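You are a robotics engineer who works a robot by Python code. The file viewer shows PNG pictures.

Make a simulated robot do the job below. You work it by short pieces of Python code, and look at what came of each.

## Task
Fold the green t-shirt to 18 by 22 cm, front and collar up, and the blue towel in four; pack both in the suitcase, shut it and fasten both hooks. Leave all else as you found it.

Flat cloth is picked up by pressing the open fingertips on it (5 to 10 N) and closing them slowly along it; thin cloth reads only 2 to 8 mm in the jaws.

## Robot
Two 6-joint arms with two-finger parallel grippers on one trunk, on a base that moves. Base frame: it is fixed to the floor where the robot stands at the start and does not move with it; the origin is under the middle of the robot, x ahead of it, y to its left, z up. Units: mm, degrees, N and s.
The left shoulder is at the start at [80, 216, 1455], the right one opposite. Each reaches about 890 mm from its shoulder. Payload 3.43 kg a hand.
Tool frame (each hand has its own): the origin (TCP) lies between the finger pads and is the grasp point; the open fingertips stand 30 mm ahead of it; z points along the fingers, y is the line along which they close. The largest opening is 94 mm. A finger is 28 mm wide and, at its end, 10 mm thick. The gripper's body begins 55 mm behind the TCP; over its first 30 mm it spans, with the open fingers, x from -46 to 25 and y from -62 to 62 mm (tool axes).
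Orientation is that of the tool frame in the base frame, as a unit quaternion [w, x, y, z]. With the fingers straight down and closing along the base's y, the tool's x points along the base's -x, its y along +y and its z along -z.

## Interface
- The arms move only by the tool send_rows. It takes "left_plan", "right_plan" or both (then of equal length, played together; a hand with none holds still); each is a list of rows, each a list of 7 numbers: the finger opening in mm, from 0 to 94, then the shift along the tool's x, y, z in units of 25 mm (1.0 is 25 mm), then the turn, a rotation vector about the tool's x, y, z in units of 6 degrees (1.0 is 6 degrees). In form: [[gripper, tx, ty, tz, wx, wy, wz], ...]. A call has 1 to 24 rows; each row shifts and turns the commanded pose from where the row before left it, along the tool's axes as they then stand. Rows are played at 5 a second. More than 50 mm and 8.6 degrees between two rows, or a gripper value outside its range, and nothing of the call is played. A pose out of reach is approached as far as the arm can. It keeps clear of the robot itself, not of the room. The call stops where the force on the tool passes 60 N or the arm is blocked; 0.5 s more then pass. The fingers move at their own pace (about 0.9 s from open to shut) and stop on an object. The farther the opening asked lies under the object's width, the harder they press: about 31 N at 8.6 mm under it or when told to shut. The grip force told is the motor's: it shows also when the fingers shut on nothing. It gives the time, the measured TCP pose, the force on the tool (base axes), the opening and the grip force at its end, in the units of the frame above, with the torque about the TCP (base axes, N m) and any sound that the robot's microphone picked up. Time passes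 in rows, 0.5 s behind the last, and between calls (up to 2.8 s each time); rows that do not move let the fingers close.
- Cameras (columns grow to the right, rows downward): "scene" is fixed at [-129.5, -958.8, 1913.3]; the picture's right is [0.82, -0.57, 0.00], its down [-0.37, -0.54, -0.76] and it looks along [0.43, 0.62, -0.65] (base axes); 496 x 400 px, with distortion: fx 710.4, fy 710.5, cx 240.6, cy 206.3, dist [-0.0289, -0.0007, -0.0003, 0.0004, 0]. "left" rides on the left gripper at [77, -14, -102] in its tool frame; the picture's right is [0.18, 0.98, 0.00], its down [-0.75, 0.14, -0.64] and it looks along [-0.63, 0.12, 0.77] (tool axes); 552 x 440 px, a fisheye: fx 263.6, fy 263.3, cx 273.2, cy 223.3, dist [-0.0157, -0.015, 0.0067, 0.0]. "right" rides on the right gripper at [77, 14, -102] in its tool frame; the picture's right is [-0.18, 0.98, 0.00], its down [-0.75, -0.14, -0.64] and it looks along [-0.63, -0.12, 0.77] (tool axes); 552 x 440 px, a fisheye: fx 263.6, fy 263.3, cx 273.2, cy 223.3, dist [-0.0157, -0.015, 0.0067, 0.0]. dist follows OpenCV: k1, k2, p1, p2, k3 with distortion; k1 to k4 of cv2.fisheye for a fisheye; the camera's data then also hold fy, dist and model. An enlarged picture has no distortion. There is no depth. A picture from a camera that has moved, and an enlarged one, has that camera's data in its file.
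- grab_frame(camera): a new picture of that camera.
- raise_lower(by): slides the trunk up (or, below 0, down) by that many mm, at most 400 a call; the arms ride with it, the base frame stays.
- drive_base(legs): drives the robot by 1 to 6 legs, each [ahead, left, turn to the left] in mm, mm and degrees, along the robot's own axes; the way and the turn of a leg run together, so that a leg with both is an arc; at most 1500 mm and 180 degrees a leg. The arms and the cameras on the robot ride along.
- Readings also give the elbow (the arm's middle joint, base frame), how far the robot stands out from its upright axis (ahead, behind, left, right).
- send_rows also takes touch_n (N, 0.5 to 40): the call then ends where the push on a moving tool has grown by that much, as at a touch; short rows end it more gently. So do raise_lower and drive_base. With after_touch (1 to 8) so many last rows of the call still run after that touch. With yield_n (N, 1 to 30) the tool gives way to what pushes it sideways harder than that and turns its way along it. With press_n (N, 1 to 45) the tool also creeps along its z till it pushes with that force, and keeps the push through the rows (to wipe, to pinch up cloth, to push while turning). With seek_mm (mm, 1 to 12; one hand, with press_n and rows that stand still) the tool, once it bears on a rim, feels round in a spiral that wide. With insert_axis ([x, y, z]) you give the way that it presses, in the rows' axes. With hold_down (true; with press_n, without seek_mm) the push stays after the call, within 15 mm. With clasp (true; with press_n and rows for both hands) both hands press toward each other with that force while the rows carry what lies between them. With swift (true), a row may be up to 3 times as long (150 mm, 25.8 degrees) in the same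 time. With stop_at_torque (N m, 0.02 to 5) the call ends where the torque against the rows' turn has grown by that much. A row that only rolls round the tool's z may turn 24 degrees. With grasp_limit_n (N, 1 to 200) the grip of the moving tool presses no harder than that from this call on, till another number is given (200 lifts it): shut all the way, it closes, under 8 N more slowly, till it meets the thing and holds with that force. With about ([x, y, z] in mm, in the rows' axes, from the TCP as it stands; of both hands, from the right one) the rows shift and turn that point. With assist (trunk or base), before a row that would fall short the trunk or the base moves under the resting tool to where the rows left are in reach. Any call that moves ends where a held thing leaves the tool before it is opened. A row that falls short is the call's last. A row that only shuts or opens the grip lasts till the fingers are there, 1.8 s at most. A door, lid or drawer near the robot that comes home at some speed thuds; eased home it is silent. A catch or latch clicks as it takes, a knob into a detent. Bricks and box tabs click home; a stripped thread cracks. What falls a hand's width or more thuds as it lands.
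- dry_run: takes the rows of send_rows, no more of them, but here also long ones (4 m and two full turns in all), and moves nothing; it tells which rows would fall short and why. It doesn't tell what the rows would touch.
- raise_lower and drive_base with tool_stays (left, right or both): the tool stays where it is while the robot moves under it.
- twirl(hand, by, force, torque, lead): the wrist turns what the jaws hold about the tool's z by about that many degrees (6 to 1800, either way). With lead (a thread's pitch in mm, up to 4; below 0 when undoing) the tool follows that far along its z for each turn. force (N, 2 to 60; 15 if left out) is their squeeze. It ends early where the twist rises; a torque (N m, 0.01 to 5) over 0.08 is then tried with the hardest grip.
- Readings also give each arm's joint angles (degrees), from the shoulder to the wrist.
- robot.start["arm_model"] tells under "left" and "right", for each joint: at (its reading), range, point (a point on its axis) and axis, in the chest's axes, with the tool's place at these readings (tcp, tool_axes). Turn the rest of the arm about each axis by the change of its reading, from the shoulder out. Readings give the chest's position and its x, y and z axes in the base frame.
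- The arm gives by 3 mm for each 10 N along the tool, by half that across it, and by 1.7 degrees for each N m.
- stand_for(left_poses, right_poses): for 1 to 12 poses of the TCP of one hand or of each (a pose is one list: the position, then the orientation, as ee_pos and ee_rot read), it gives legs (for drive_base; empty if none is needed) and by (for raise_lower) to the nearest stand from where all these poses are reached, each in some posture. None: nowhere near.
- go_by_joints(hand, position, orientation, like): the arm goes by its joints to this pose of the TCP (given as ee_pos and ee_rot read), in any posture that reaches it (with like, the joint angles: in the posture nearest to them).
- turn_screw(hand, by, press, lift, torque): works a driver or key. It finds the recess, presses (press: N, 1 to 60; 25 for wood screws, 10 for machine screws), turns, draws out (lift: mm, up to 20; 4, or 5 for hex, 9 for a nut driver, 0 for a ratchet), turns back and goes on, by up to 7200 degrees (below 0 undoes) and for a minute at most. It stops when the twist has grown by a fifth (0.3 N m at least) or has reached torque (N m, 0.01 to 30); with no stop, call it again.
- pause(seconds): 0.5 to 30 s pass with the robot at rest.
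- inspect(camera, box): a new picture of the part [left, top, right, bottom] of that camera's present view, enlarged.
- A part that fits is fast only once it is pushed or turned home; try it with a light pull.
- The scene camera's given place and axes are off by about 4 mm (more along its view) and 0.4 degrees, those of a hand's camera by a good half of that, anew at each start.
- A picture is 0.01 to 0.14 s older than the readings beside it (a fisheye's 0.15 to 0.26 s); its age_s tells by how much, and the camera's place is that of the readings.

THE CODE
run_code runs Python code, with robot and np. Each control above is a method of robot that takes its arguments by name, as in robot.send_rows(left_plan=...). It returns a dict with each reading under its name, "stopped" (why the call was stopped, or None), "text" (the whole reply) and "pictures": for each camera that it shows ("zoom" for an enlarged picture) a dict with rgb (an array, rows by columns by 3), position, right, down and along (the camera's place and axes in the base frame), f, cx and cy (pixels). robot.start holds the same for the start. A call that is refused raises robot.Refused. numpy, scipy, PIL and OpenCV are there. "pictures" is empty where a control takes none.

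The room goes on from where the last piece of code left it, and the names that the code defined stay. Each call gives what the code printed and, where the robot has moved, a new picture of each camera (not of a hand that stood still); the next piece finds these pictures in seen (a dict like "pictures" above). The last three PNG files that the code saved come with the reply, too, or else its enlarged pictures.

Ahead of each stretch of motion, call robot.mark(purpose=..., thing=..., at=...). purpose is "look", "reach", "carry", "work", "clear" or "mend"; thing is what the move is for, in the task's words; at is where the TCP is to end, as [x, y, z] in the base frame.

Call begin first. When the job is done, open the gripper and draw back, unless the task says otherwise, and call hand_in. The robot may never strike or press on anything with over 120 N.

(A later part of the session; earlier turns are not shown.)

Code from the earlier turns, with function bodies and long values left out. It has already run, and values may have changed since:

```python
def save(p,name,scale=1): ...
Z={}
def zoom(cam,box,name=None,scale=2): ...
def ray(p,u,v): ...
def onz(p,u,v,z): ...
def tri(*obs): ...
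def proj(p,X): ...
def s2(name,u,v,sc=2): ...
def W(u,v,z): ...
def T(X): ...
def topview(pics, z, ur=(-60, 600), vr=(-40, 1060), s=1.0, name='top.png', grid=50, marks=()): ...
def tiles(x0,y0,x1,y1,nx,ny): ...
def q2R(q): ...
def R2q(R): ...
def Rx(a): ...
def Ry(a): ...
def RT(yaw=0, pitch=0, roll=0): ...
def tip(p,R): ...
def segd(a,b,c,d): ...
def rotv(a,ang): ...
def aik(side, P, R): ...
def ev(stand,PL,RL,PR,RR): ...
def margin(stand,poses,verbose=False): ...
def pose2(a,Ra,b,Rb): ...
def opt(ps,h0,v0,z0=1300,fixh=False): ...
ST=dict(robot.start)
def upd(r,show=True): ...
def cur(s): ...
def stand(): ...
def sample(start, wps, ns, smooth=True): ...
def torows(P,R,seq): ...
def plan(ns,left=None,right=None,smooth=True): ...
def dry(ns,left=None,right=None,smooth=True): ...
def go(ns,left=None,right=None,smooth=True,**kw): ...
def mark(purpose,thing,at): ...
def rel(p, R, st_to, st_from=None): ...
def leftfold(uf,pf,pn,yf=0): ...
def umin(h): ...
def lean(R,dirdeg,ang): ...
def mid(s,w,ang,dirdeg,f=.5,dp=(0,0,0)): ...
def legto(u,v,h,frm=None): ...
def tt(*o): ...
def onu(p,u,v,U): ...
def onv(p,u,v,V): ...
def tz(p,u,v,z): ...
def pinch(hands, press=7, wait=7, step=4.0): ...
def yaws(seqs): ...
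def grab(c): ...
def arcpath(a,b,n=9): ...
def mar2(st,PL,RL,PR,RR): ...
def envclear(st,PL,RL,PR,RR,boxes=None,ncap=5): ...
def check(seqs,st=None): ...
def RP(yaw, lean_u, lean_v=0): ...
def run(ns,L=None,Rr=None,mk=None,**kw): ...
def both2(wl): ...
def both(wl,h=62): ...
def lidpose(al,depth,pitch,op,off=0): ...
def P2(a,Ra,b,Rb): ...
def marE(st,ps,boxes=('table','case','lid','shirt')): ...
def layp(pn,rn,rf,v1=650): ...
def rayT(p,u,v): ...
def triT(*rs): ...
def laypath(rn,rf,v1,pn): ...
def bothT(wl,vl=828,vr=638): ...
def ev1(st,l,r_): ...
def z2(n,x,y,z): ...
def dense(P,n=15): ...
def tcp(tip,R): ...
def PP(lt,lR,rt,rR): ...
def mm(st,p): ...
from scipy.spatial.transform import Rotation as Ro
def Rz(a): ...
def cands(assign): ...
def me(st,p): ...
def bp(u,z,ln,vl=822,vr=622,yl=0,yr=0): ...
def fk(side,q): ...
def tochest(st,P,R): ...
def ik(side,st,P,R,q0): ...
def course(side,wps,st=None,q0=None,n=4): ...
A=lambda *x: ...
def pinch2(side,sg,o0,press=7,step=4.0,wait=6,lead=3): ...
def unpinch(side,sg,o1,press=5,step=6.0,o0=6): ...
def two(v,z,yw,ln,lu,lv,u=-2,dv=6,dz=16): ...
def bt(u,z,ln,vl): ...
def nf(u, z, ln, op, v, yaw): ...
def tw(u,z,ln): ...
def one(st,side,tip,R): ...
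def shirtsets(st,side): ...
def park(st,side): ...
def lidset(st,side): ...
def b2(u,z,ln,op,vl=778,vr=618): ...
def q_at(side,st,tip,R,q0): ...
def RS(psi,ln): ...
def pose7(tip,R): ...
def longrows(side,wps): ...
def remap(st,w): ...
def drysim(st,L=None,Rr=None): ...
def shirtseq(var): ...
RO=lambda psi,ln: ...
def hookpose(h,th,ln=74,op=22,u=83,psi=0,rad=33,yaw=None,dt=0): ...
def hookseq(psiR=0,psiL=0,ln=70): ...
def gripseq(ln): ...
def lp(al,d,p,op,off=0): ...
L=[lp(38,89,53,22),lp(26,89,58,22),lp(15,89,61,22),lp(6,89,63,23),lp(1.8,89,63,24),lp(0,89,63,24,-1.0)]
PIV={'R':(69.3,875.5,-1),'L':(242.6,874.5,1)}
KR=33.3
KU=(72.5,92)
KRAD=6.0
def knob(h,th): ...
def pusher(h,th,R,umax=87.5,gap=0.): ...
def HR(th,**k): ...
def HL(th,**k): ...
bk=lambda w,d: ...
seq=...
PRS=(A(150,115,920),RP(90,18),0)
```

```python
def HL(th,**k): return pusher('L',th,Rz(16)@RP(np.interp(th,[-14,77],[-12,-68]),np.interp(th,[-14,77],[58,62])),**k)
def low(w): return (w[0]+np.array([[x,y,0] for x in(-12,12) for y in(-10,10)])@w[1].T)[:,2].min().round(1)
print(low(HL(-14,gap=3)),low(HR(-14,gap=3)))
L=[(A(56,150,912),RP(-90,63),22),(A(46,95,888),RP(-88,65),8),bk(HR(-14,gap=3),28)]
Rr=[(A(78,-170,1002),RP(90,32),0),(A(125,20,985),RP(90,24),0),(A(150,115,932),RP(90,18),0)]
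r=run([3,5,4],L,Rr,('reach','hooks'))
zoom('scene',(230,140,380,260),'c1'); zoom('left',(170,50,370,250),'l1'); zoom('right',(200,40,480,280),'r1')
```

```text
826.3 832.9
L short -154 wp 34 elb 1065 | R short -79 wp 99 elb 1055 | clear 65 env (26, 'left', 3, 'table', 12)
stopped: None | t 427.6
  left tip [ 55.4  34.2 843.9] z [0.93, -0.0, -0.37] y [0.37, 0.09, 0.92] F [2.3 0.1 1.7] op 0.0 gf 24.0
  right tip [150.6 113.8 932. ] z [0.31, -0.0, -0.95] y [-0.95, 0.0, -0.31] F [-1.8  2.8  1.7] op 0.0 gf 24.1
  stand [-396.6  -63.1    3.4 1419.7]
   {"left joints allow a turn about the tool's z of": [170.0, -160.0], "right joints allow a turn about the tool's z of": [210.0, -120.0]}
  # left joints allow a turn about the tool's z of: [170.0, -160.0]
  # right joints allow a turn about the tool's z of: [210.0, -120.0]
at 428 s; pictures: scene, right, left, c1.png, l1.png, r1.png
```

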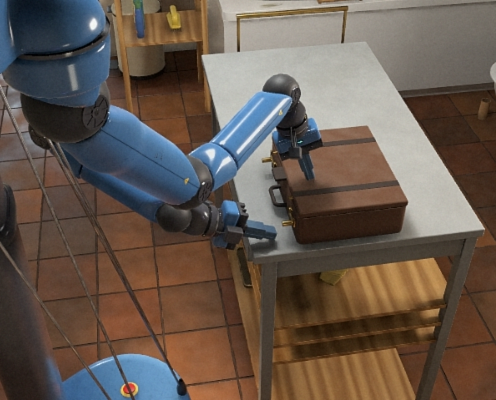

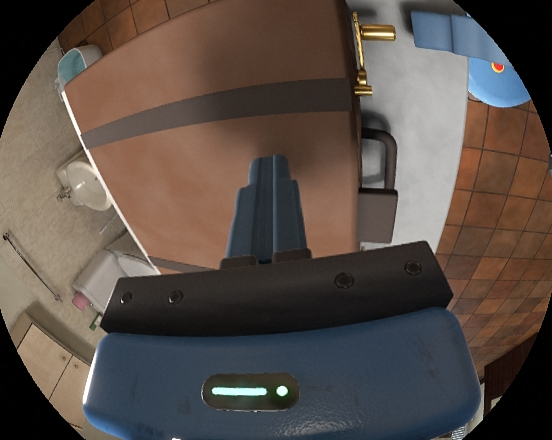

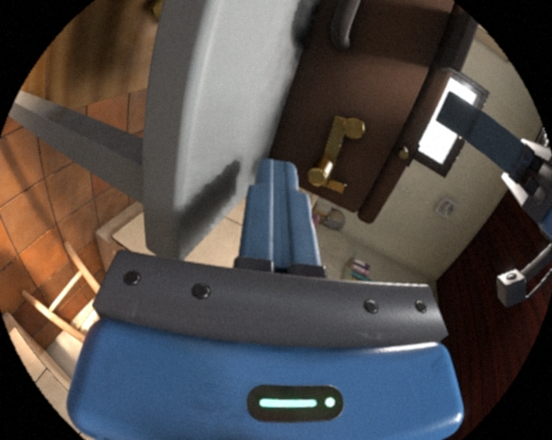

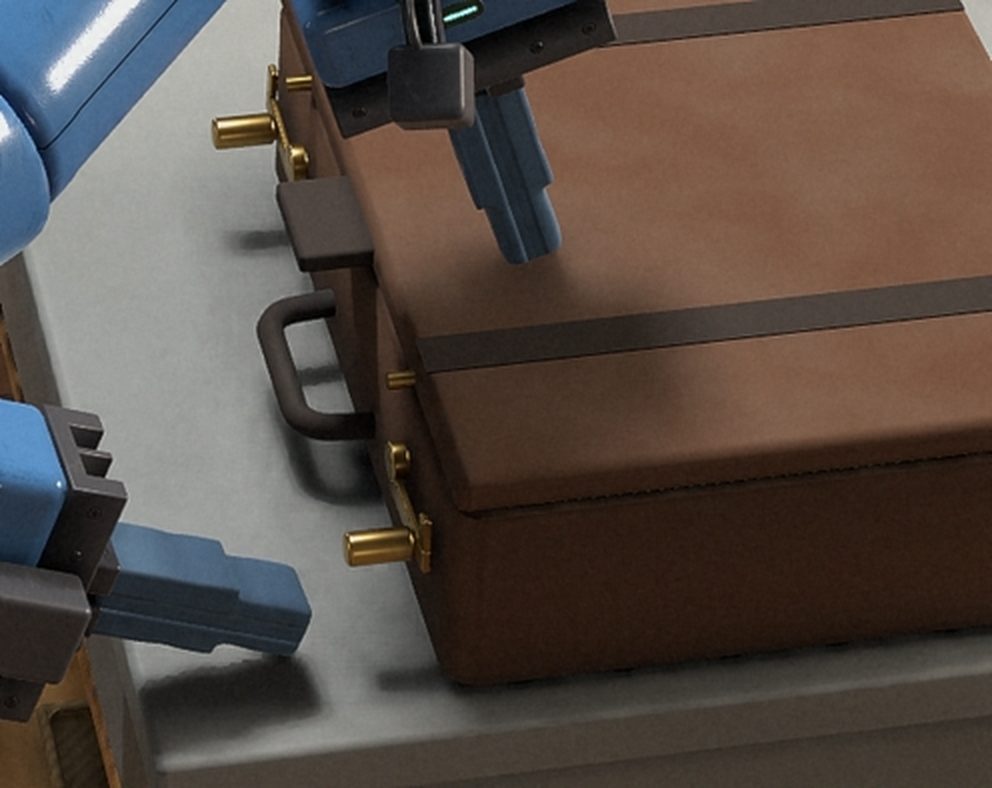

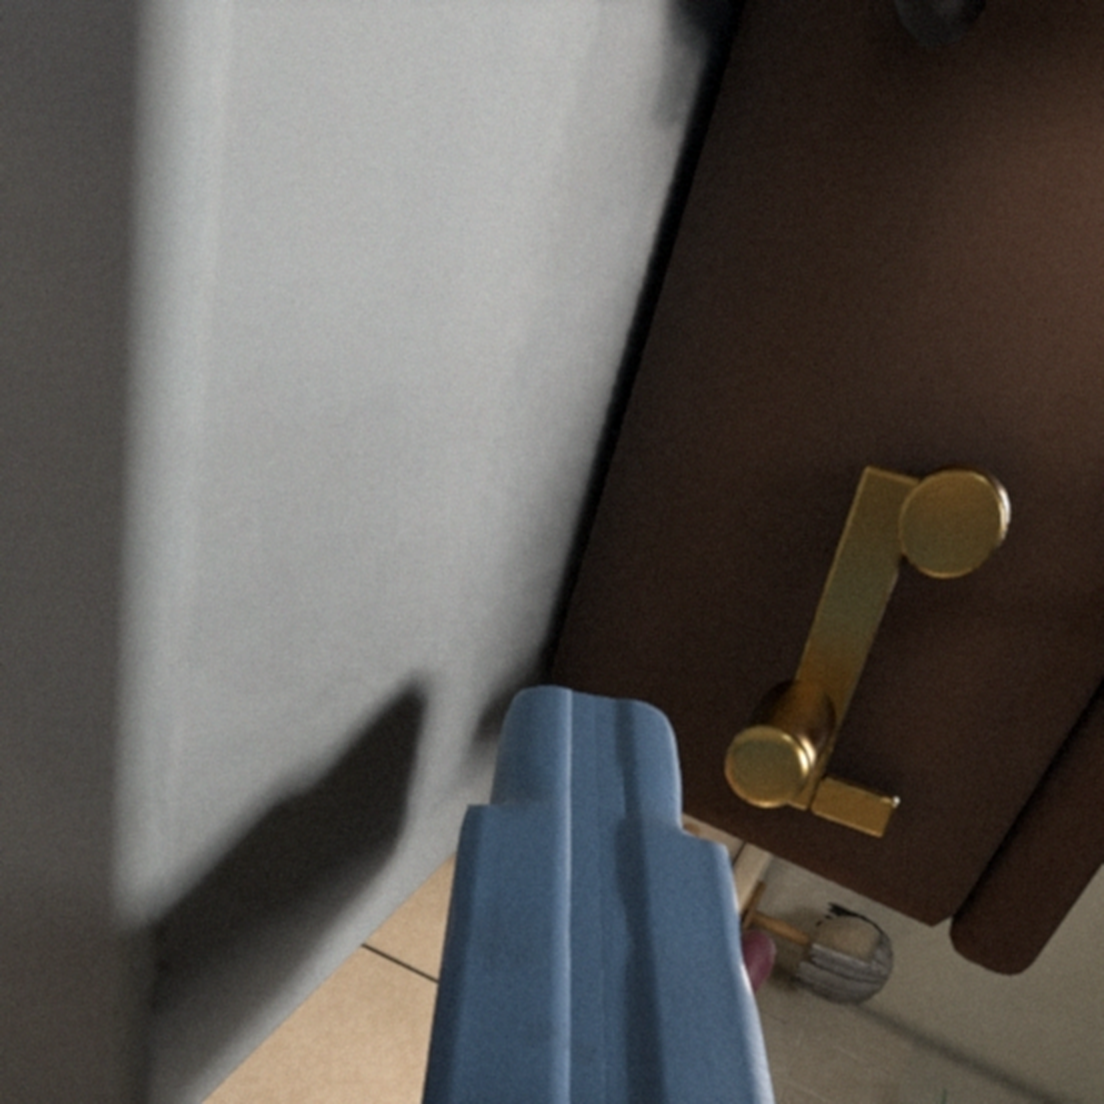

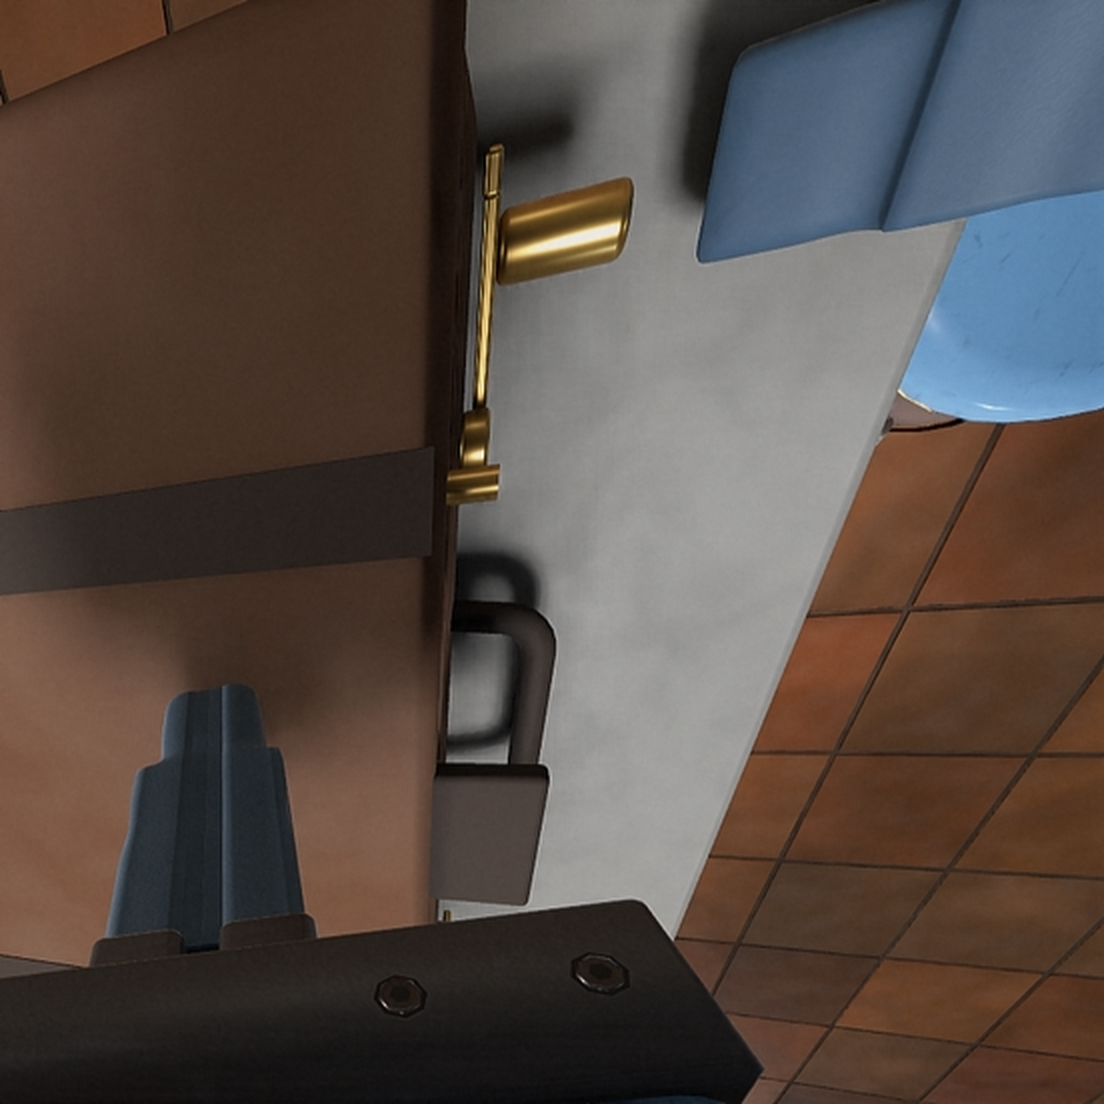

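```python
print('knob end',tt(s2('l1',767,767),s2('r1',627,215)),'pivot',tt(s2('l1',952,525),s2('r1',488,437)),'barb',tt(s2('l1',890,815),s2('r1',494,168)))
print([onu(*s2('l1',767,767),U).round(1) for U in (72,74)],[onu(*s2('l1',952,525),U).round(1) for U in (92,94)])
print('knob dia',np.linalg.norm(onu(*s2('l1',725,767),73)-onu(*s2('l1',812,767),73)))
for p in [(865,467),(812,808),(880,835),(897,800),(822,778)]: print(p,onu(*s2('l1',*p),94).round(1))
print('pin',[onu(*s2('r1',500,483),U).round(1) for U in (90,)], tz(*s2('r1',500,483),910).round(1))
mark('work','suitcase lid',(141,115,949))
r=robot.send_rows(right_plan=[[0,0,0,0.16,0,0,0]]*2+[[0,0,0,0,0,0,0]]*8,press_n=18,hold_down=True); upd(r)
```

```text
knob end (array([ 73.7,  37.3, 865.4]), [1.3, 1.3]) pivot (array([ 95.7,  69.9, 873.5]), [2.0, 2.0]) barb (array([ 97.8,  27. , 885.3]), [1.3, 1.3])
[array([ 72. ,  39.5, 865.4]), array([ 74. ,  38.5, 865.3])] [array([ 92. ,  72.7, 873.8]), array([ 94. ,  72.3, 873.8])]
knob dia 12.313347335208428
(865, 467) [ 94.   74.8 859.9]
(812, 808) [ 94.   25.8 873.5]
(880, 835) [ 94.   26.4 885. ]
(897, 800) [ 94.   33.  884.8]
(822, 778) [ 94.   31.2 872.9]
pin [array([ 90. , 100.7, 769.8])] [ 92.7  69.5 910. ]
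stopped: None | t 429.9
  left tip [ 53.2  33.5 845.3] z [0.93, -0.0, -0.37] y [0.37, 0.09, 0.93] F [3.  0.5 0.6] op 0.0 gf 24.0
  right tip [154.9 114.1 919.4] z [0.31, -0.0, -0.95] y [-0.95, 0.0, -0.31] F [-7.1  1.1 16.9] op 0.0 gf 24.0
  stand [-396.6  -63.1    3.5 1419.8]
   {'left_mean force': [2.55, -0.79, 0.96], 'right_mean force': [-4.66, 3.45, 14.81], 'right_still pressing with': 18, "right joints allow a turn about the tool's z of": [210.0, -120.0]}
  # left_mean force: [2.55, -0.79, 0.96]
  # right_mean force: [-4.66, 3.45, 14.81]
  # right_still pressing with: 18
  # right joints allow a turn about the tool's z of: [210.0, -120.0]
at 430 s; pictures: scene, right
```

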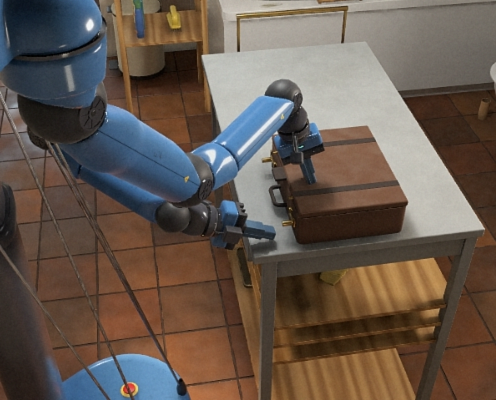

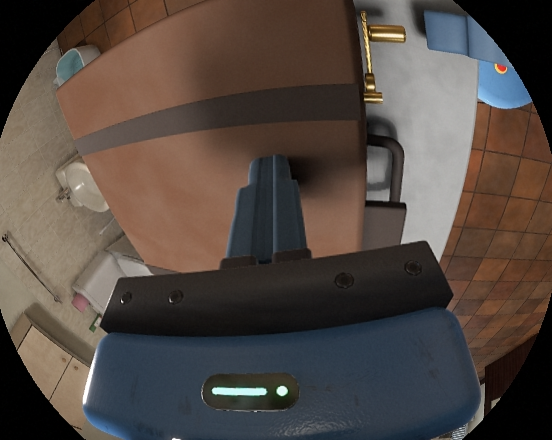

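```python
PIV['R']=(70.7,874.0,-1); KR=33.6; KU=(73.3,93.5)
r=run([3],[HR(-14,gap=3,umax=88)],None,('reach','right hook'))
if r and not r['stopped']:
    L=[HR(t,umax=88) for t in (-8,10,28,46,60,70)]
    r=run([1,2,2,2,2,2],L,None,('work','right hook'),touch_n=20)
zoom('scene',(240,160,340,250),'c1'); zoom('left',(190,70,350,230),'l1'); zoom('right',(320,0,460,140),'r1')
```

```text
L short -143 wp 33 elb 1061 | R short -71 wp 85 elb 1135 | clear 71 env (0, 'left', 3, 'table', 3)
stopped: None | t 431.1
  left tip [ 83.9  36.  840.8] z [0.93, -0.0, -0.37] y [0.37, 0.09, 0.92] F [ 1.  -0.7  0.5] op 0.0 gf 23.7
  right tip [154.9 114.  919.3] z [0.31, -0.0, -0.95] y [-0.95, 0.0, -0.31] F [-7.8  0.9 16.9] op 0.0 gf 23.7
  stand [-396.6  -63.1    3.4 1419.7]
   {'right_still pressing with': 18, "left joints allow a turn about the tool's z of": [170.0, -170.0]}
  # right_still pressing with: 18
  # left joints allow a turn about the tool's z of: [170.0, -170.0]
L short -149 wp 33 elb 1061 | R short -70 wp 85 elb 1136 | clear 41 env (5, 'left', 3, 'table', 1)
stopped: None | t 434.1
  left tip [ 83.5  42.8 897.2] z [0.93, -0.0, -0.38] y [0.17, 0.89, 0.42] F [ 3.2 -4.2  0.3] op 0.0 gf 24.2
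  right tip [155.  114.1 919.4] z [0.31, 0.0, -0.95] y [-0.95, 0.0, -0.31] F [-8.3  1.7 16.9] op 0.0 gf 23.6
  stand [-396.6  -63.1    3.4 1419.7]
   {'right_still pressing with': 18, "left joints allow a turn about the tool's z of": [210.0, -130.0]}
  # right_still pressing with: 18
  # left joints allow a turn about the tool's z of: [210.0, -130.0]
at 434 s; pictures: scene, left, c1.png, l1.png, r1.png
```

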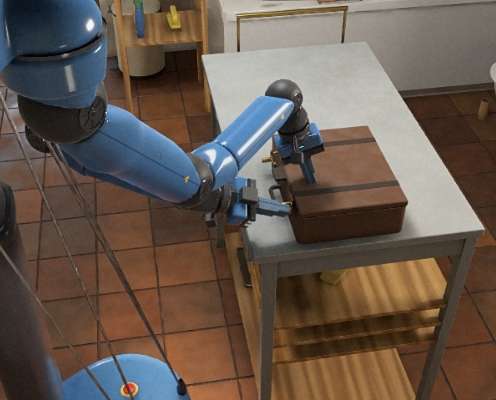

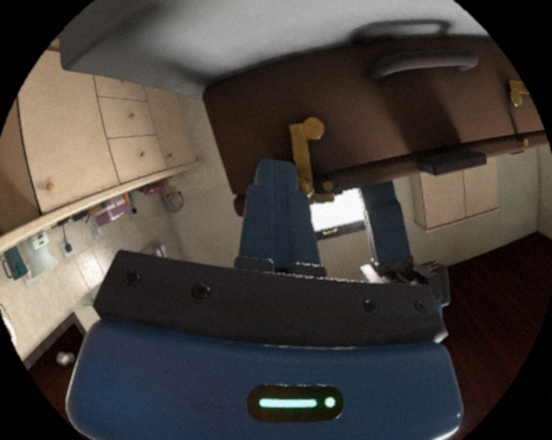

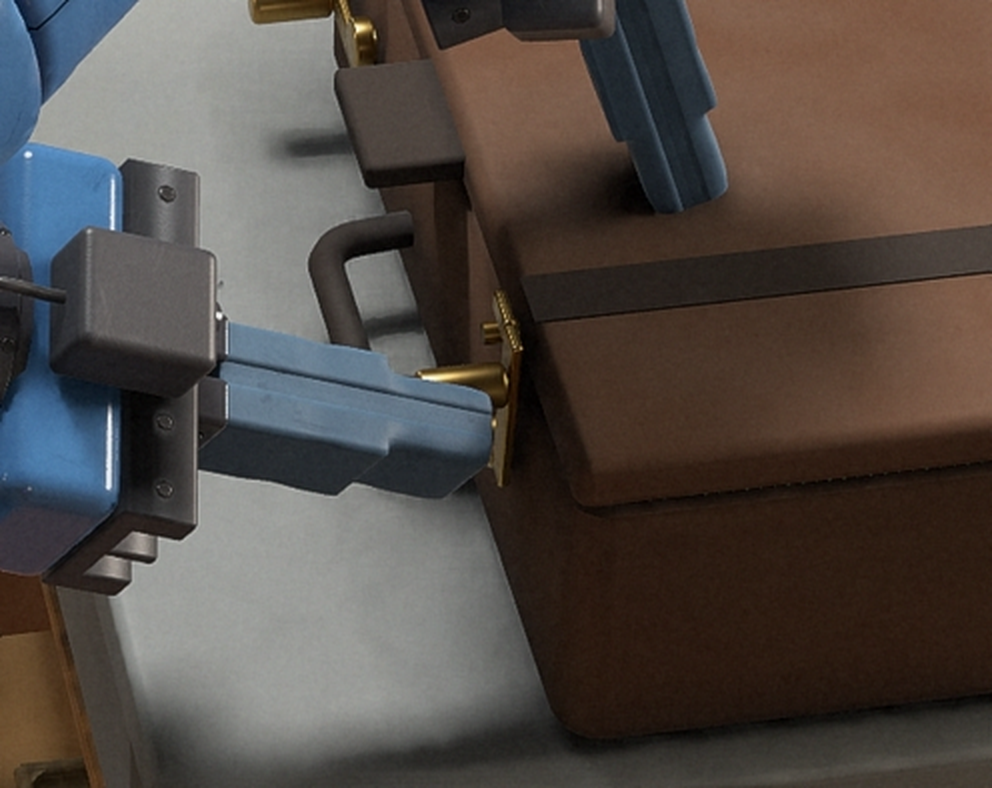

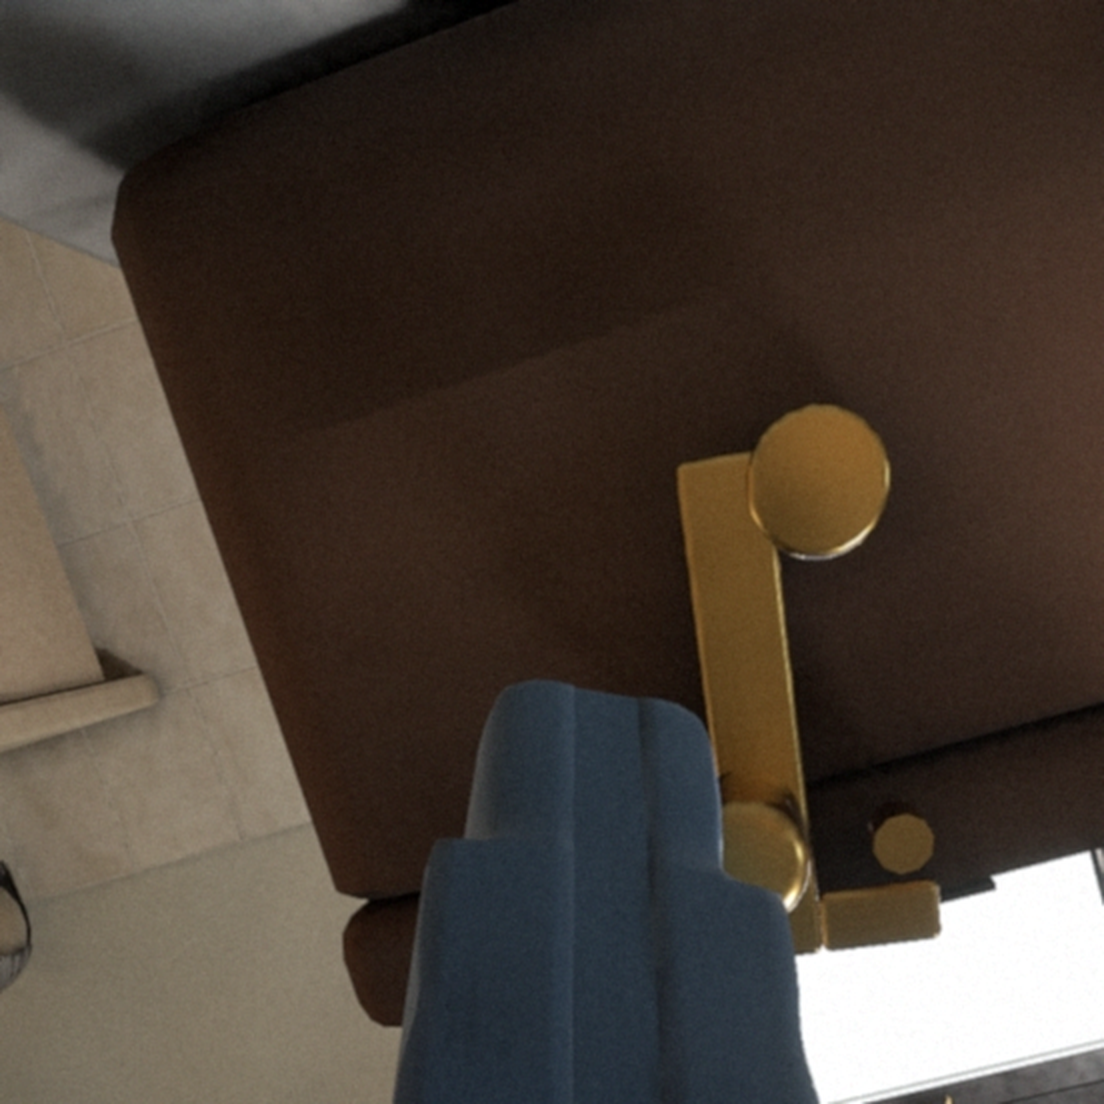

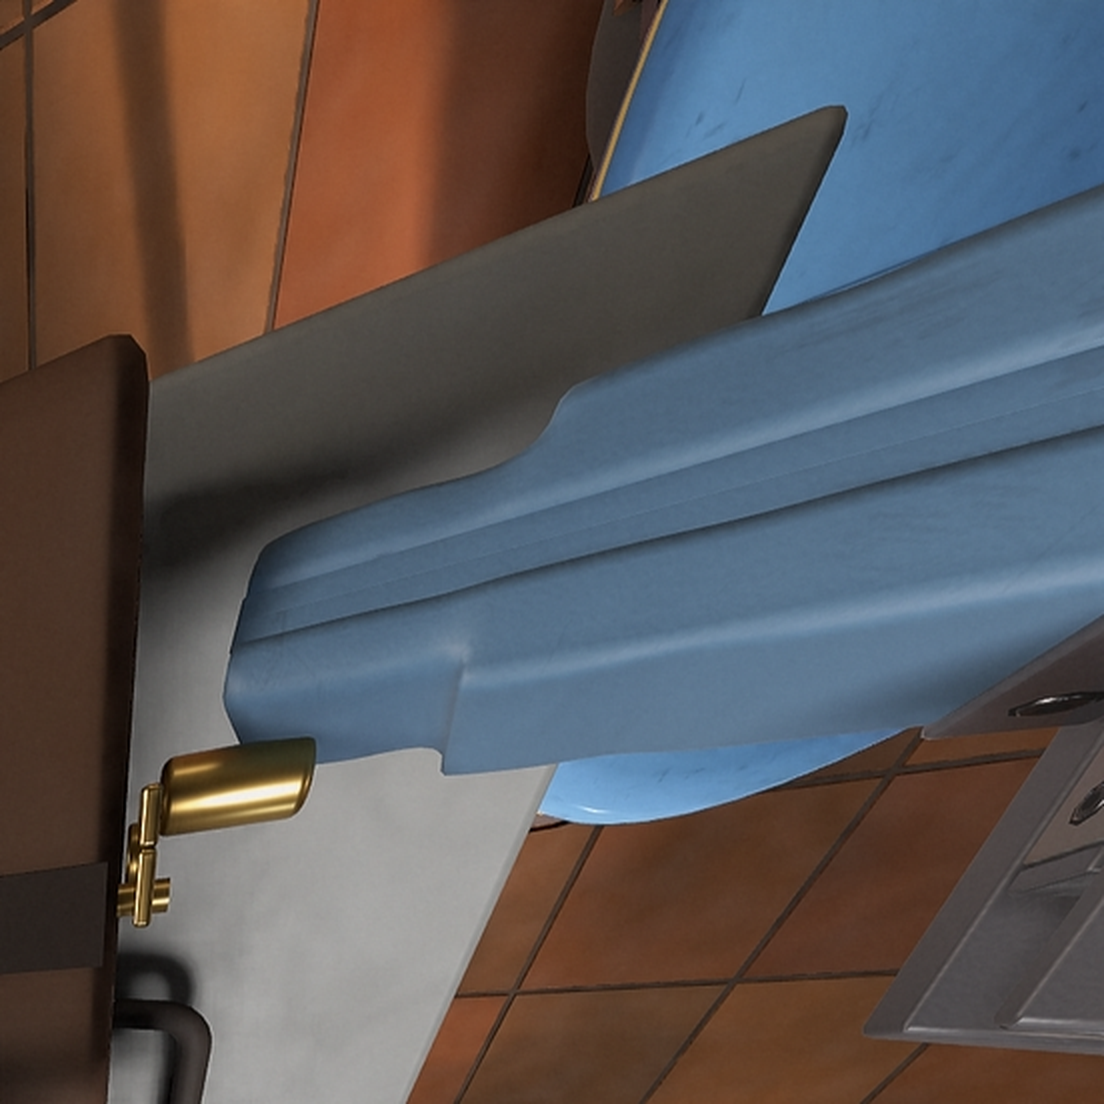

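```python
L=[HR(t,umax=88) for t in (77,83)]
r=run([3,4],L,None,('work','right hook'),touch_n=9)
zoom('left',(240,90,370,220),'l1')
```

```text
L short -196 wp 32 elb 1065 | R short -70 wp 85 elb 1136 | clear 40 env (49, 'left', 2, 'case', 1)
stopped: None | t 435.7
  left tip [ 83.4  47.6 899.9] z [0.93, -0.0, -0.37] y [0.14, 0.93, 0.35] F [  6.5 -10.9  -2. ] op 0.0 gf 23.7
  right tip [155.  114.1 919.5] z [0.31, 0.0, -0.95] y [-0.95, 0.0, -0.31] F [-8.6  3.7 16.6] op 0.0 gf 23.8
  stand [-396.5  -63.2    3.4 1419.7]
   {'right_still pressing with': 18, "left joints allow a turn about the tool's z of": [210.0, -120.0]}
  # right_still pressing with: 18
  # left joints allow a turn about the tool's z of: [210.0, -120.0]
at 436 s; pictures: scene, left, l1.png
```

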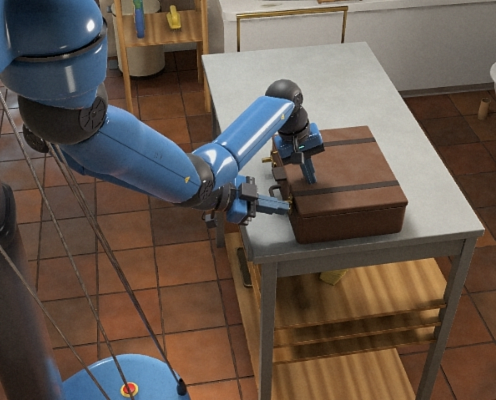

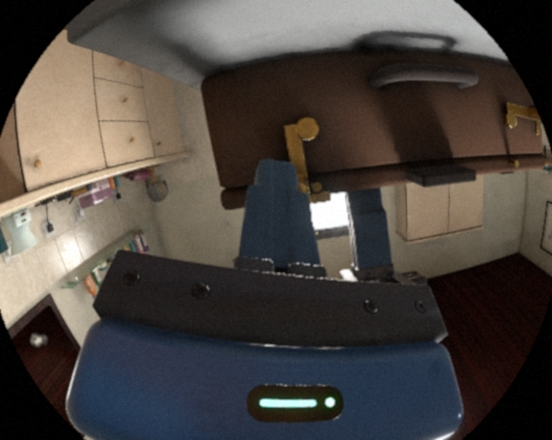

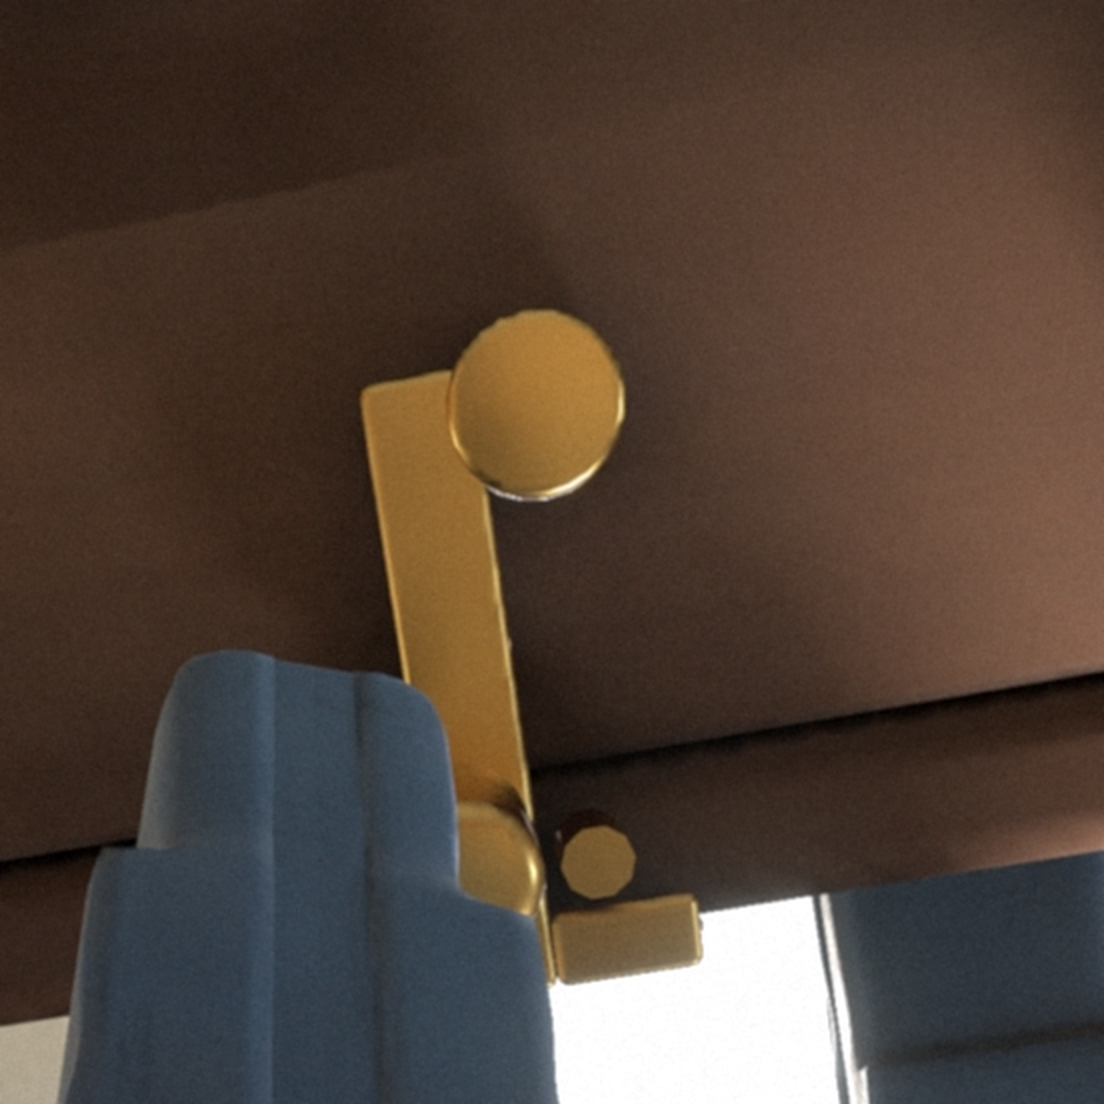

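```python
def hookangle(n,a,b,c,d,U=94):
    p,q=onu(*s2(n,*a),U),onu(*s2(n,*b),U); s,t=onu(*s2(n,*c),U+6),onu(*s2(n,*d),U+6)
    e=q-p; f=t-s
    print('arm',p.round(1),q.round(1),'seam',s.round(1),t.round(1),'angle',np.degrees(np.arccos(e@f/np.linalg.norm(e)/np.linalg.norm(f))).round(1))
hookangle('l1',(485,490),(530,800),(535,775),(1100,672))
hookangle('l1',(363,395),(403,680),(0,860),(1100,672))
print(onu(*s2('l1',597,860),90.5),onu(*s2('l1',537,403),92.5),onu(*s2('l1',700,930),94),onu(*s2('l1',555,945),94))
print(r['text'][-700:])
```

```text
arm [ 94.   67.1 878.5] [ 94.   67.2 903.6] seam [100.   68.1 902.5] [100.  115.4 902. ] angle 90.4
arm [ 94.   58.7 869.7] [ 94.   58.3 892. ] seam [100.   20.  901.9] [100.  115.4 902. ] angle 91.0
[ 90.5  71.9 908.9] [ 92.5  72.  872.8] [ 94.   79.9 917. ] [ 94.   67.6 916.3]
01.7, -59.1, -30.7, 44.8]
left_elbow: [241.0, 289.0, 1066.0]
right_ee_pos: [704.3, -20.3, 948.0]
right_ee_rot: [0.086, -0.529, 0.834, -0.13]
right_force: [-6.2, 7.0, 16.6]
right_still pressing with: 18
right_torque: [-0.04, 0.29, -0.01]
right_opening: 0.0
right_gripper_force: 23.8
right_joint angles: [-41.4, 33.2, 0.0, 64.3, -12.4, -84.8, -45.2]
right_elbow: [349.0, -102.0, 1137.0]
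left joints allow a turn about the tool's z of: [210.0, -120.0]
trunk travel left (down, up): [-751.0, 89.0]
robot x, y, heading: [137.9, 48.3, -21.6]
stands out: [580.0, 390.0, 330.0, 320.0]
chest position: [134.6, 48.6, 1419.7]
chest axes: [[0.93, -0.3676, 0.002], [0.3676, 0.93, 0.0017], [-0.0025, -0.0008, 1.0]]
at 436 s; pictures: none, as the robot has not moved
```

```python
PIV['L']=(242.0,874.0,1); KU=(74,94)
w0=HR(77,gap=4,umax=88); w1=bk(HL(-14,gap=3,umax=88),30)
Rm=Ro.from_matrix([w0[1],w1[1]]).mean().as_matrix()
L=[(w0[0]+A(-9,0,0),w0[1],0),(w0[0]+A(-36,18,0),w0[1],0),(A(42,175,878),Rm,0),w1]
course('left',L,n=8)
r=run([2,2,4,5],L,None,('reach','left hook'))
zoom('scene',(235,135,345,250),'c1'); zoom('left',(170,50,400,280),'l1'); zoom('right',(320,0,460,140),'r1')
```

```text
left [ 73.  44. 898.] [-35. -20. 102. -62. -33.  48.] 
   left [ 46.  62. 898.] [-34. -25. 106. -64. -32.  51.] 
   left [ 42. 175. 878.] [ -7. -28. 107. -35. -19.  22.] 
   left [ 50. 277. 838.] [ 16. -22.  99.   8. -19. -22.] 
L short -186 wp 34 elb 1066 | R short -71 wp 85 elb 1135 | clear 44 env (35, 'left', 3, 'table', 13)
stopped: None | t 439.5
  left tip [ 47.6 281.9 836.4] z [0.81, 0.24, -0.53] y [-0.17, 0.97, 0.18] F [ 1.2 -1.1  0.2] op 0.0 gf 23.9
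  right tip [155.1 114.4 919.4] z [0.31, 0.0, -0.95] y [-0.95, 0.0, -0.31] F [-6.6  1.8 16.4] op 0.0 gf 23.5
  stand [-396.6  -63.1    3.4 1419.7]
   {'right_still pressing with': 18, "left joints allow a turn about the tool's z of": [150.0, -190.0]}
  # right_still pressing with: 18
  # left joints allow a turn about the tool's z of: [150.0, -190.0]
at 439 s; pictures: scene, left, c1.png, l1.png, r1.png
```

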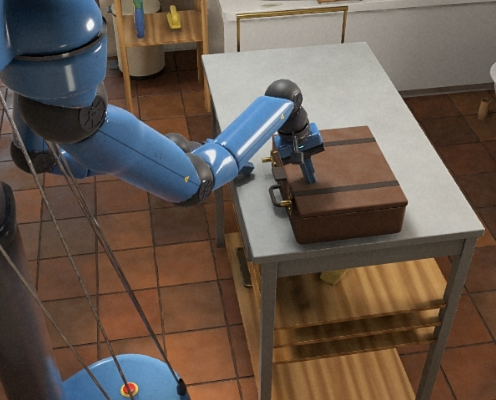

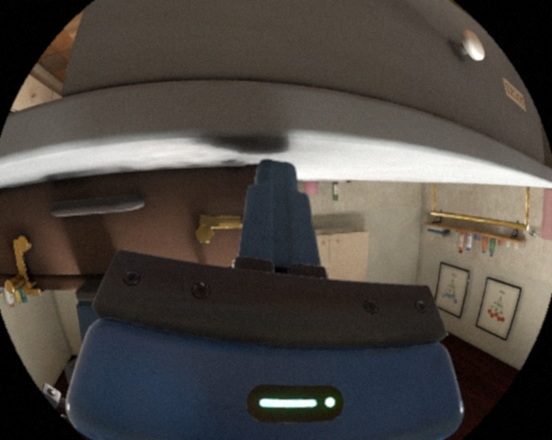

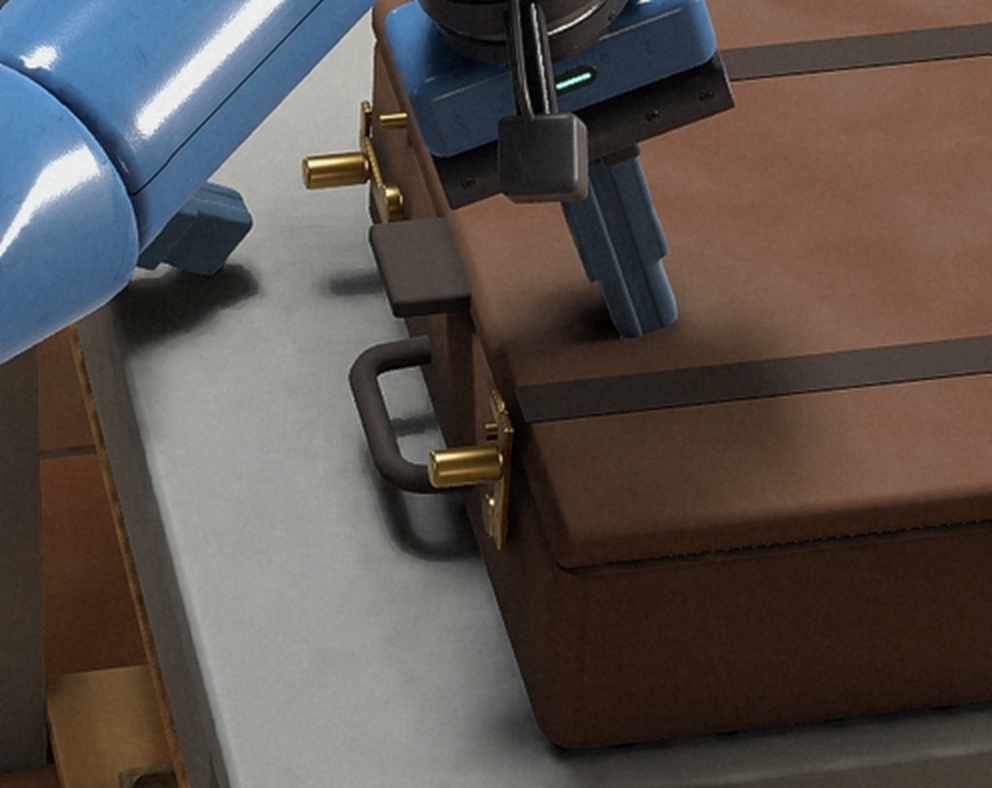

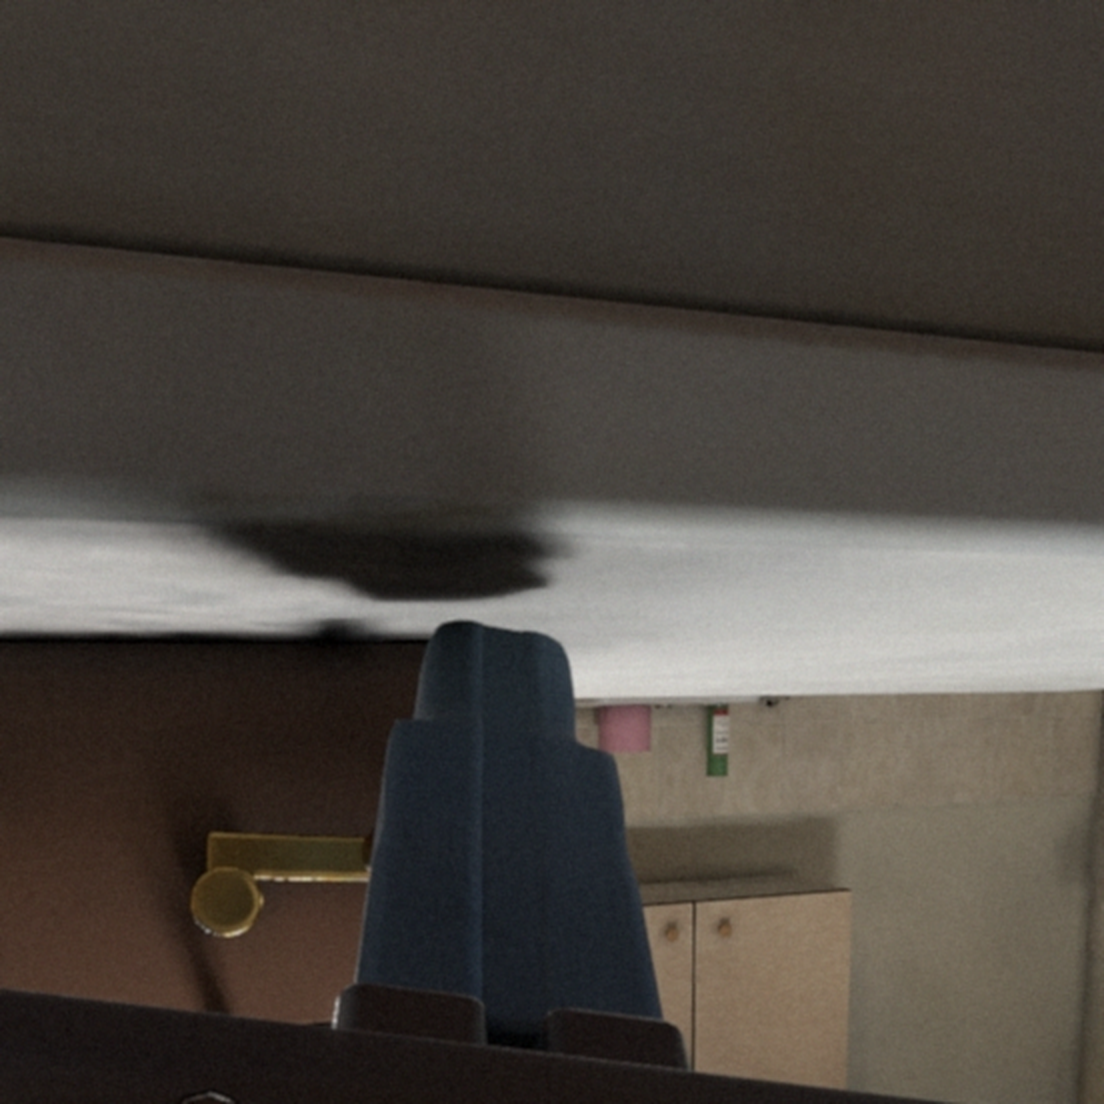

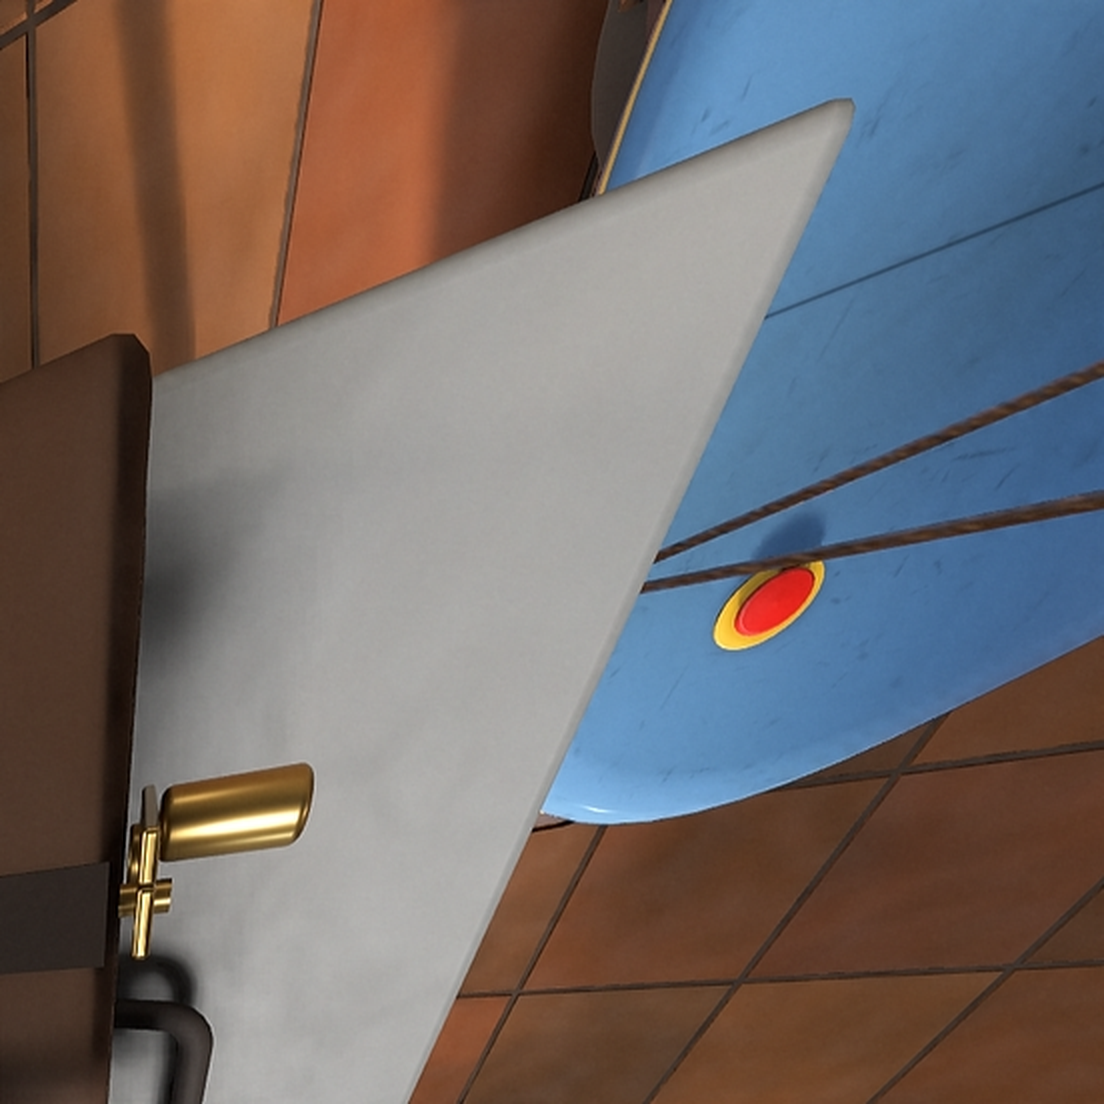

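```python
P=onu(*s2('l1',226,902),93); print(P,tt(s2('l1',226,902),s2('c1',388,203)))
if abs(P[1]-242)<4 and abs(P[2]-874)<4:
    r=run([3],[HL(-14,gap=2.5,umax=88)],None,('reach','left hook'))
    if r and not r['stopped'] and np.linalg.norm(ST['left_force'])<10:
        L=[HL(t,umax=88) for t in (-8,10,28,46,60,71)]
        r=run([1,2,2,2,2,2],L,None,('work','left hook'),touch_n=20)
zoom('scene',(235,130,325,200),'c1'); zoom('left',(180,70,380,270),'l1')
```

```text
[ 93.  241.1 872.9] (array([ 93.6, 241.7, 873.8]), [1.0, 1.0])
L short -174 wp 20 elb 1063 | R short -71 wp 85 elb 1135 | clear 105 env (29, 'left', 3, 'table', 2)
stopped: None | t 440.5
  left tip [ 80.4 277.3 839.2] z [0.81, 0.24, -0.53] y [-0.17, 0.97, 0.18] F [ 1.5 -0.3  0.4] op 0.0 gf 24.2
  right tip [155.1 114.4 919.4] z [0.31, 0.0, -0.95] y [-0.95, 0.0, -0.31] F [-6.2  1.9 16.2] op 0.0 gf 23.8
  stand [-396.6  -63.1    3.5 1419.7]
   {'right_still pressing with': 18, "left joints allow a turn about the tool's z of": [160.0, -180.0]}
  # right_still pressing with: 18
  # left joints allow a turn about the tool's z of: [160.0, -180.0]
L short -179 wp 24 elb 1064 | R short -71 wp 85 elb 1135 | clear 91 env (33, 'left', 3, 'case', 1)
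stopped: None | t 443.4
  left tip [ 78.6 273.6 894.6] z [0.85, 0.24, -0.47] y [0.29, 0.53, 0.8] F [ 1.6  1.8 -2.1] op 0.0 gf 24.6
  right tip [155.1 114.4 919.4] z [0.31, -0.0, -0.95] y [-0.95, 0.0, -0.31] F [-6.6  0.4 16.7] op 0.0 gf 23.6
  stand [-396.6  -63.     3.5 1419.7]
   {'right_still pressing with': 18, "left joints allow a turn about the tool's z of": [110.0, -230.0]}
  # right_still pressing with: 18
  # left joints allow a turn about the tool's z of: [110.0, -230.0]
at 443 s; pictures: scene, left, c1.png, l1.png
```

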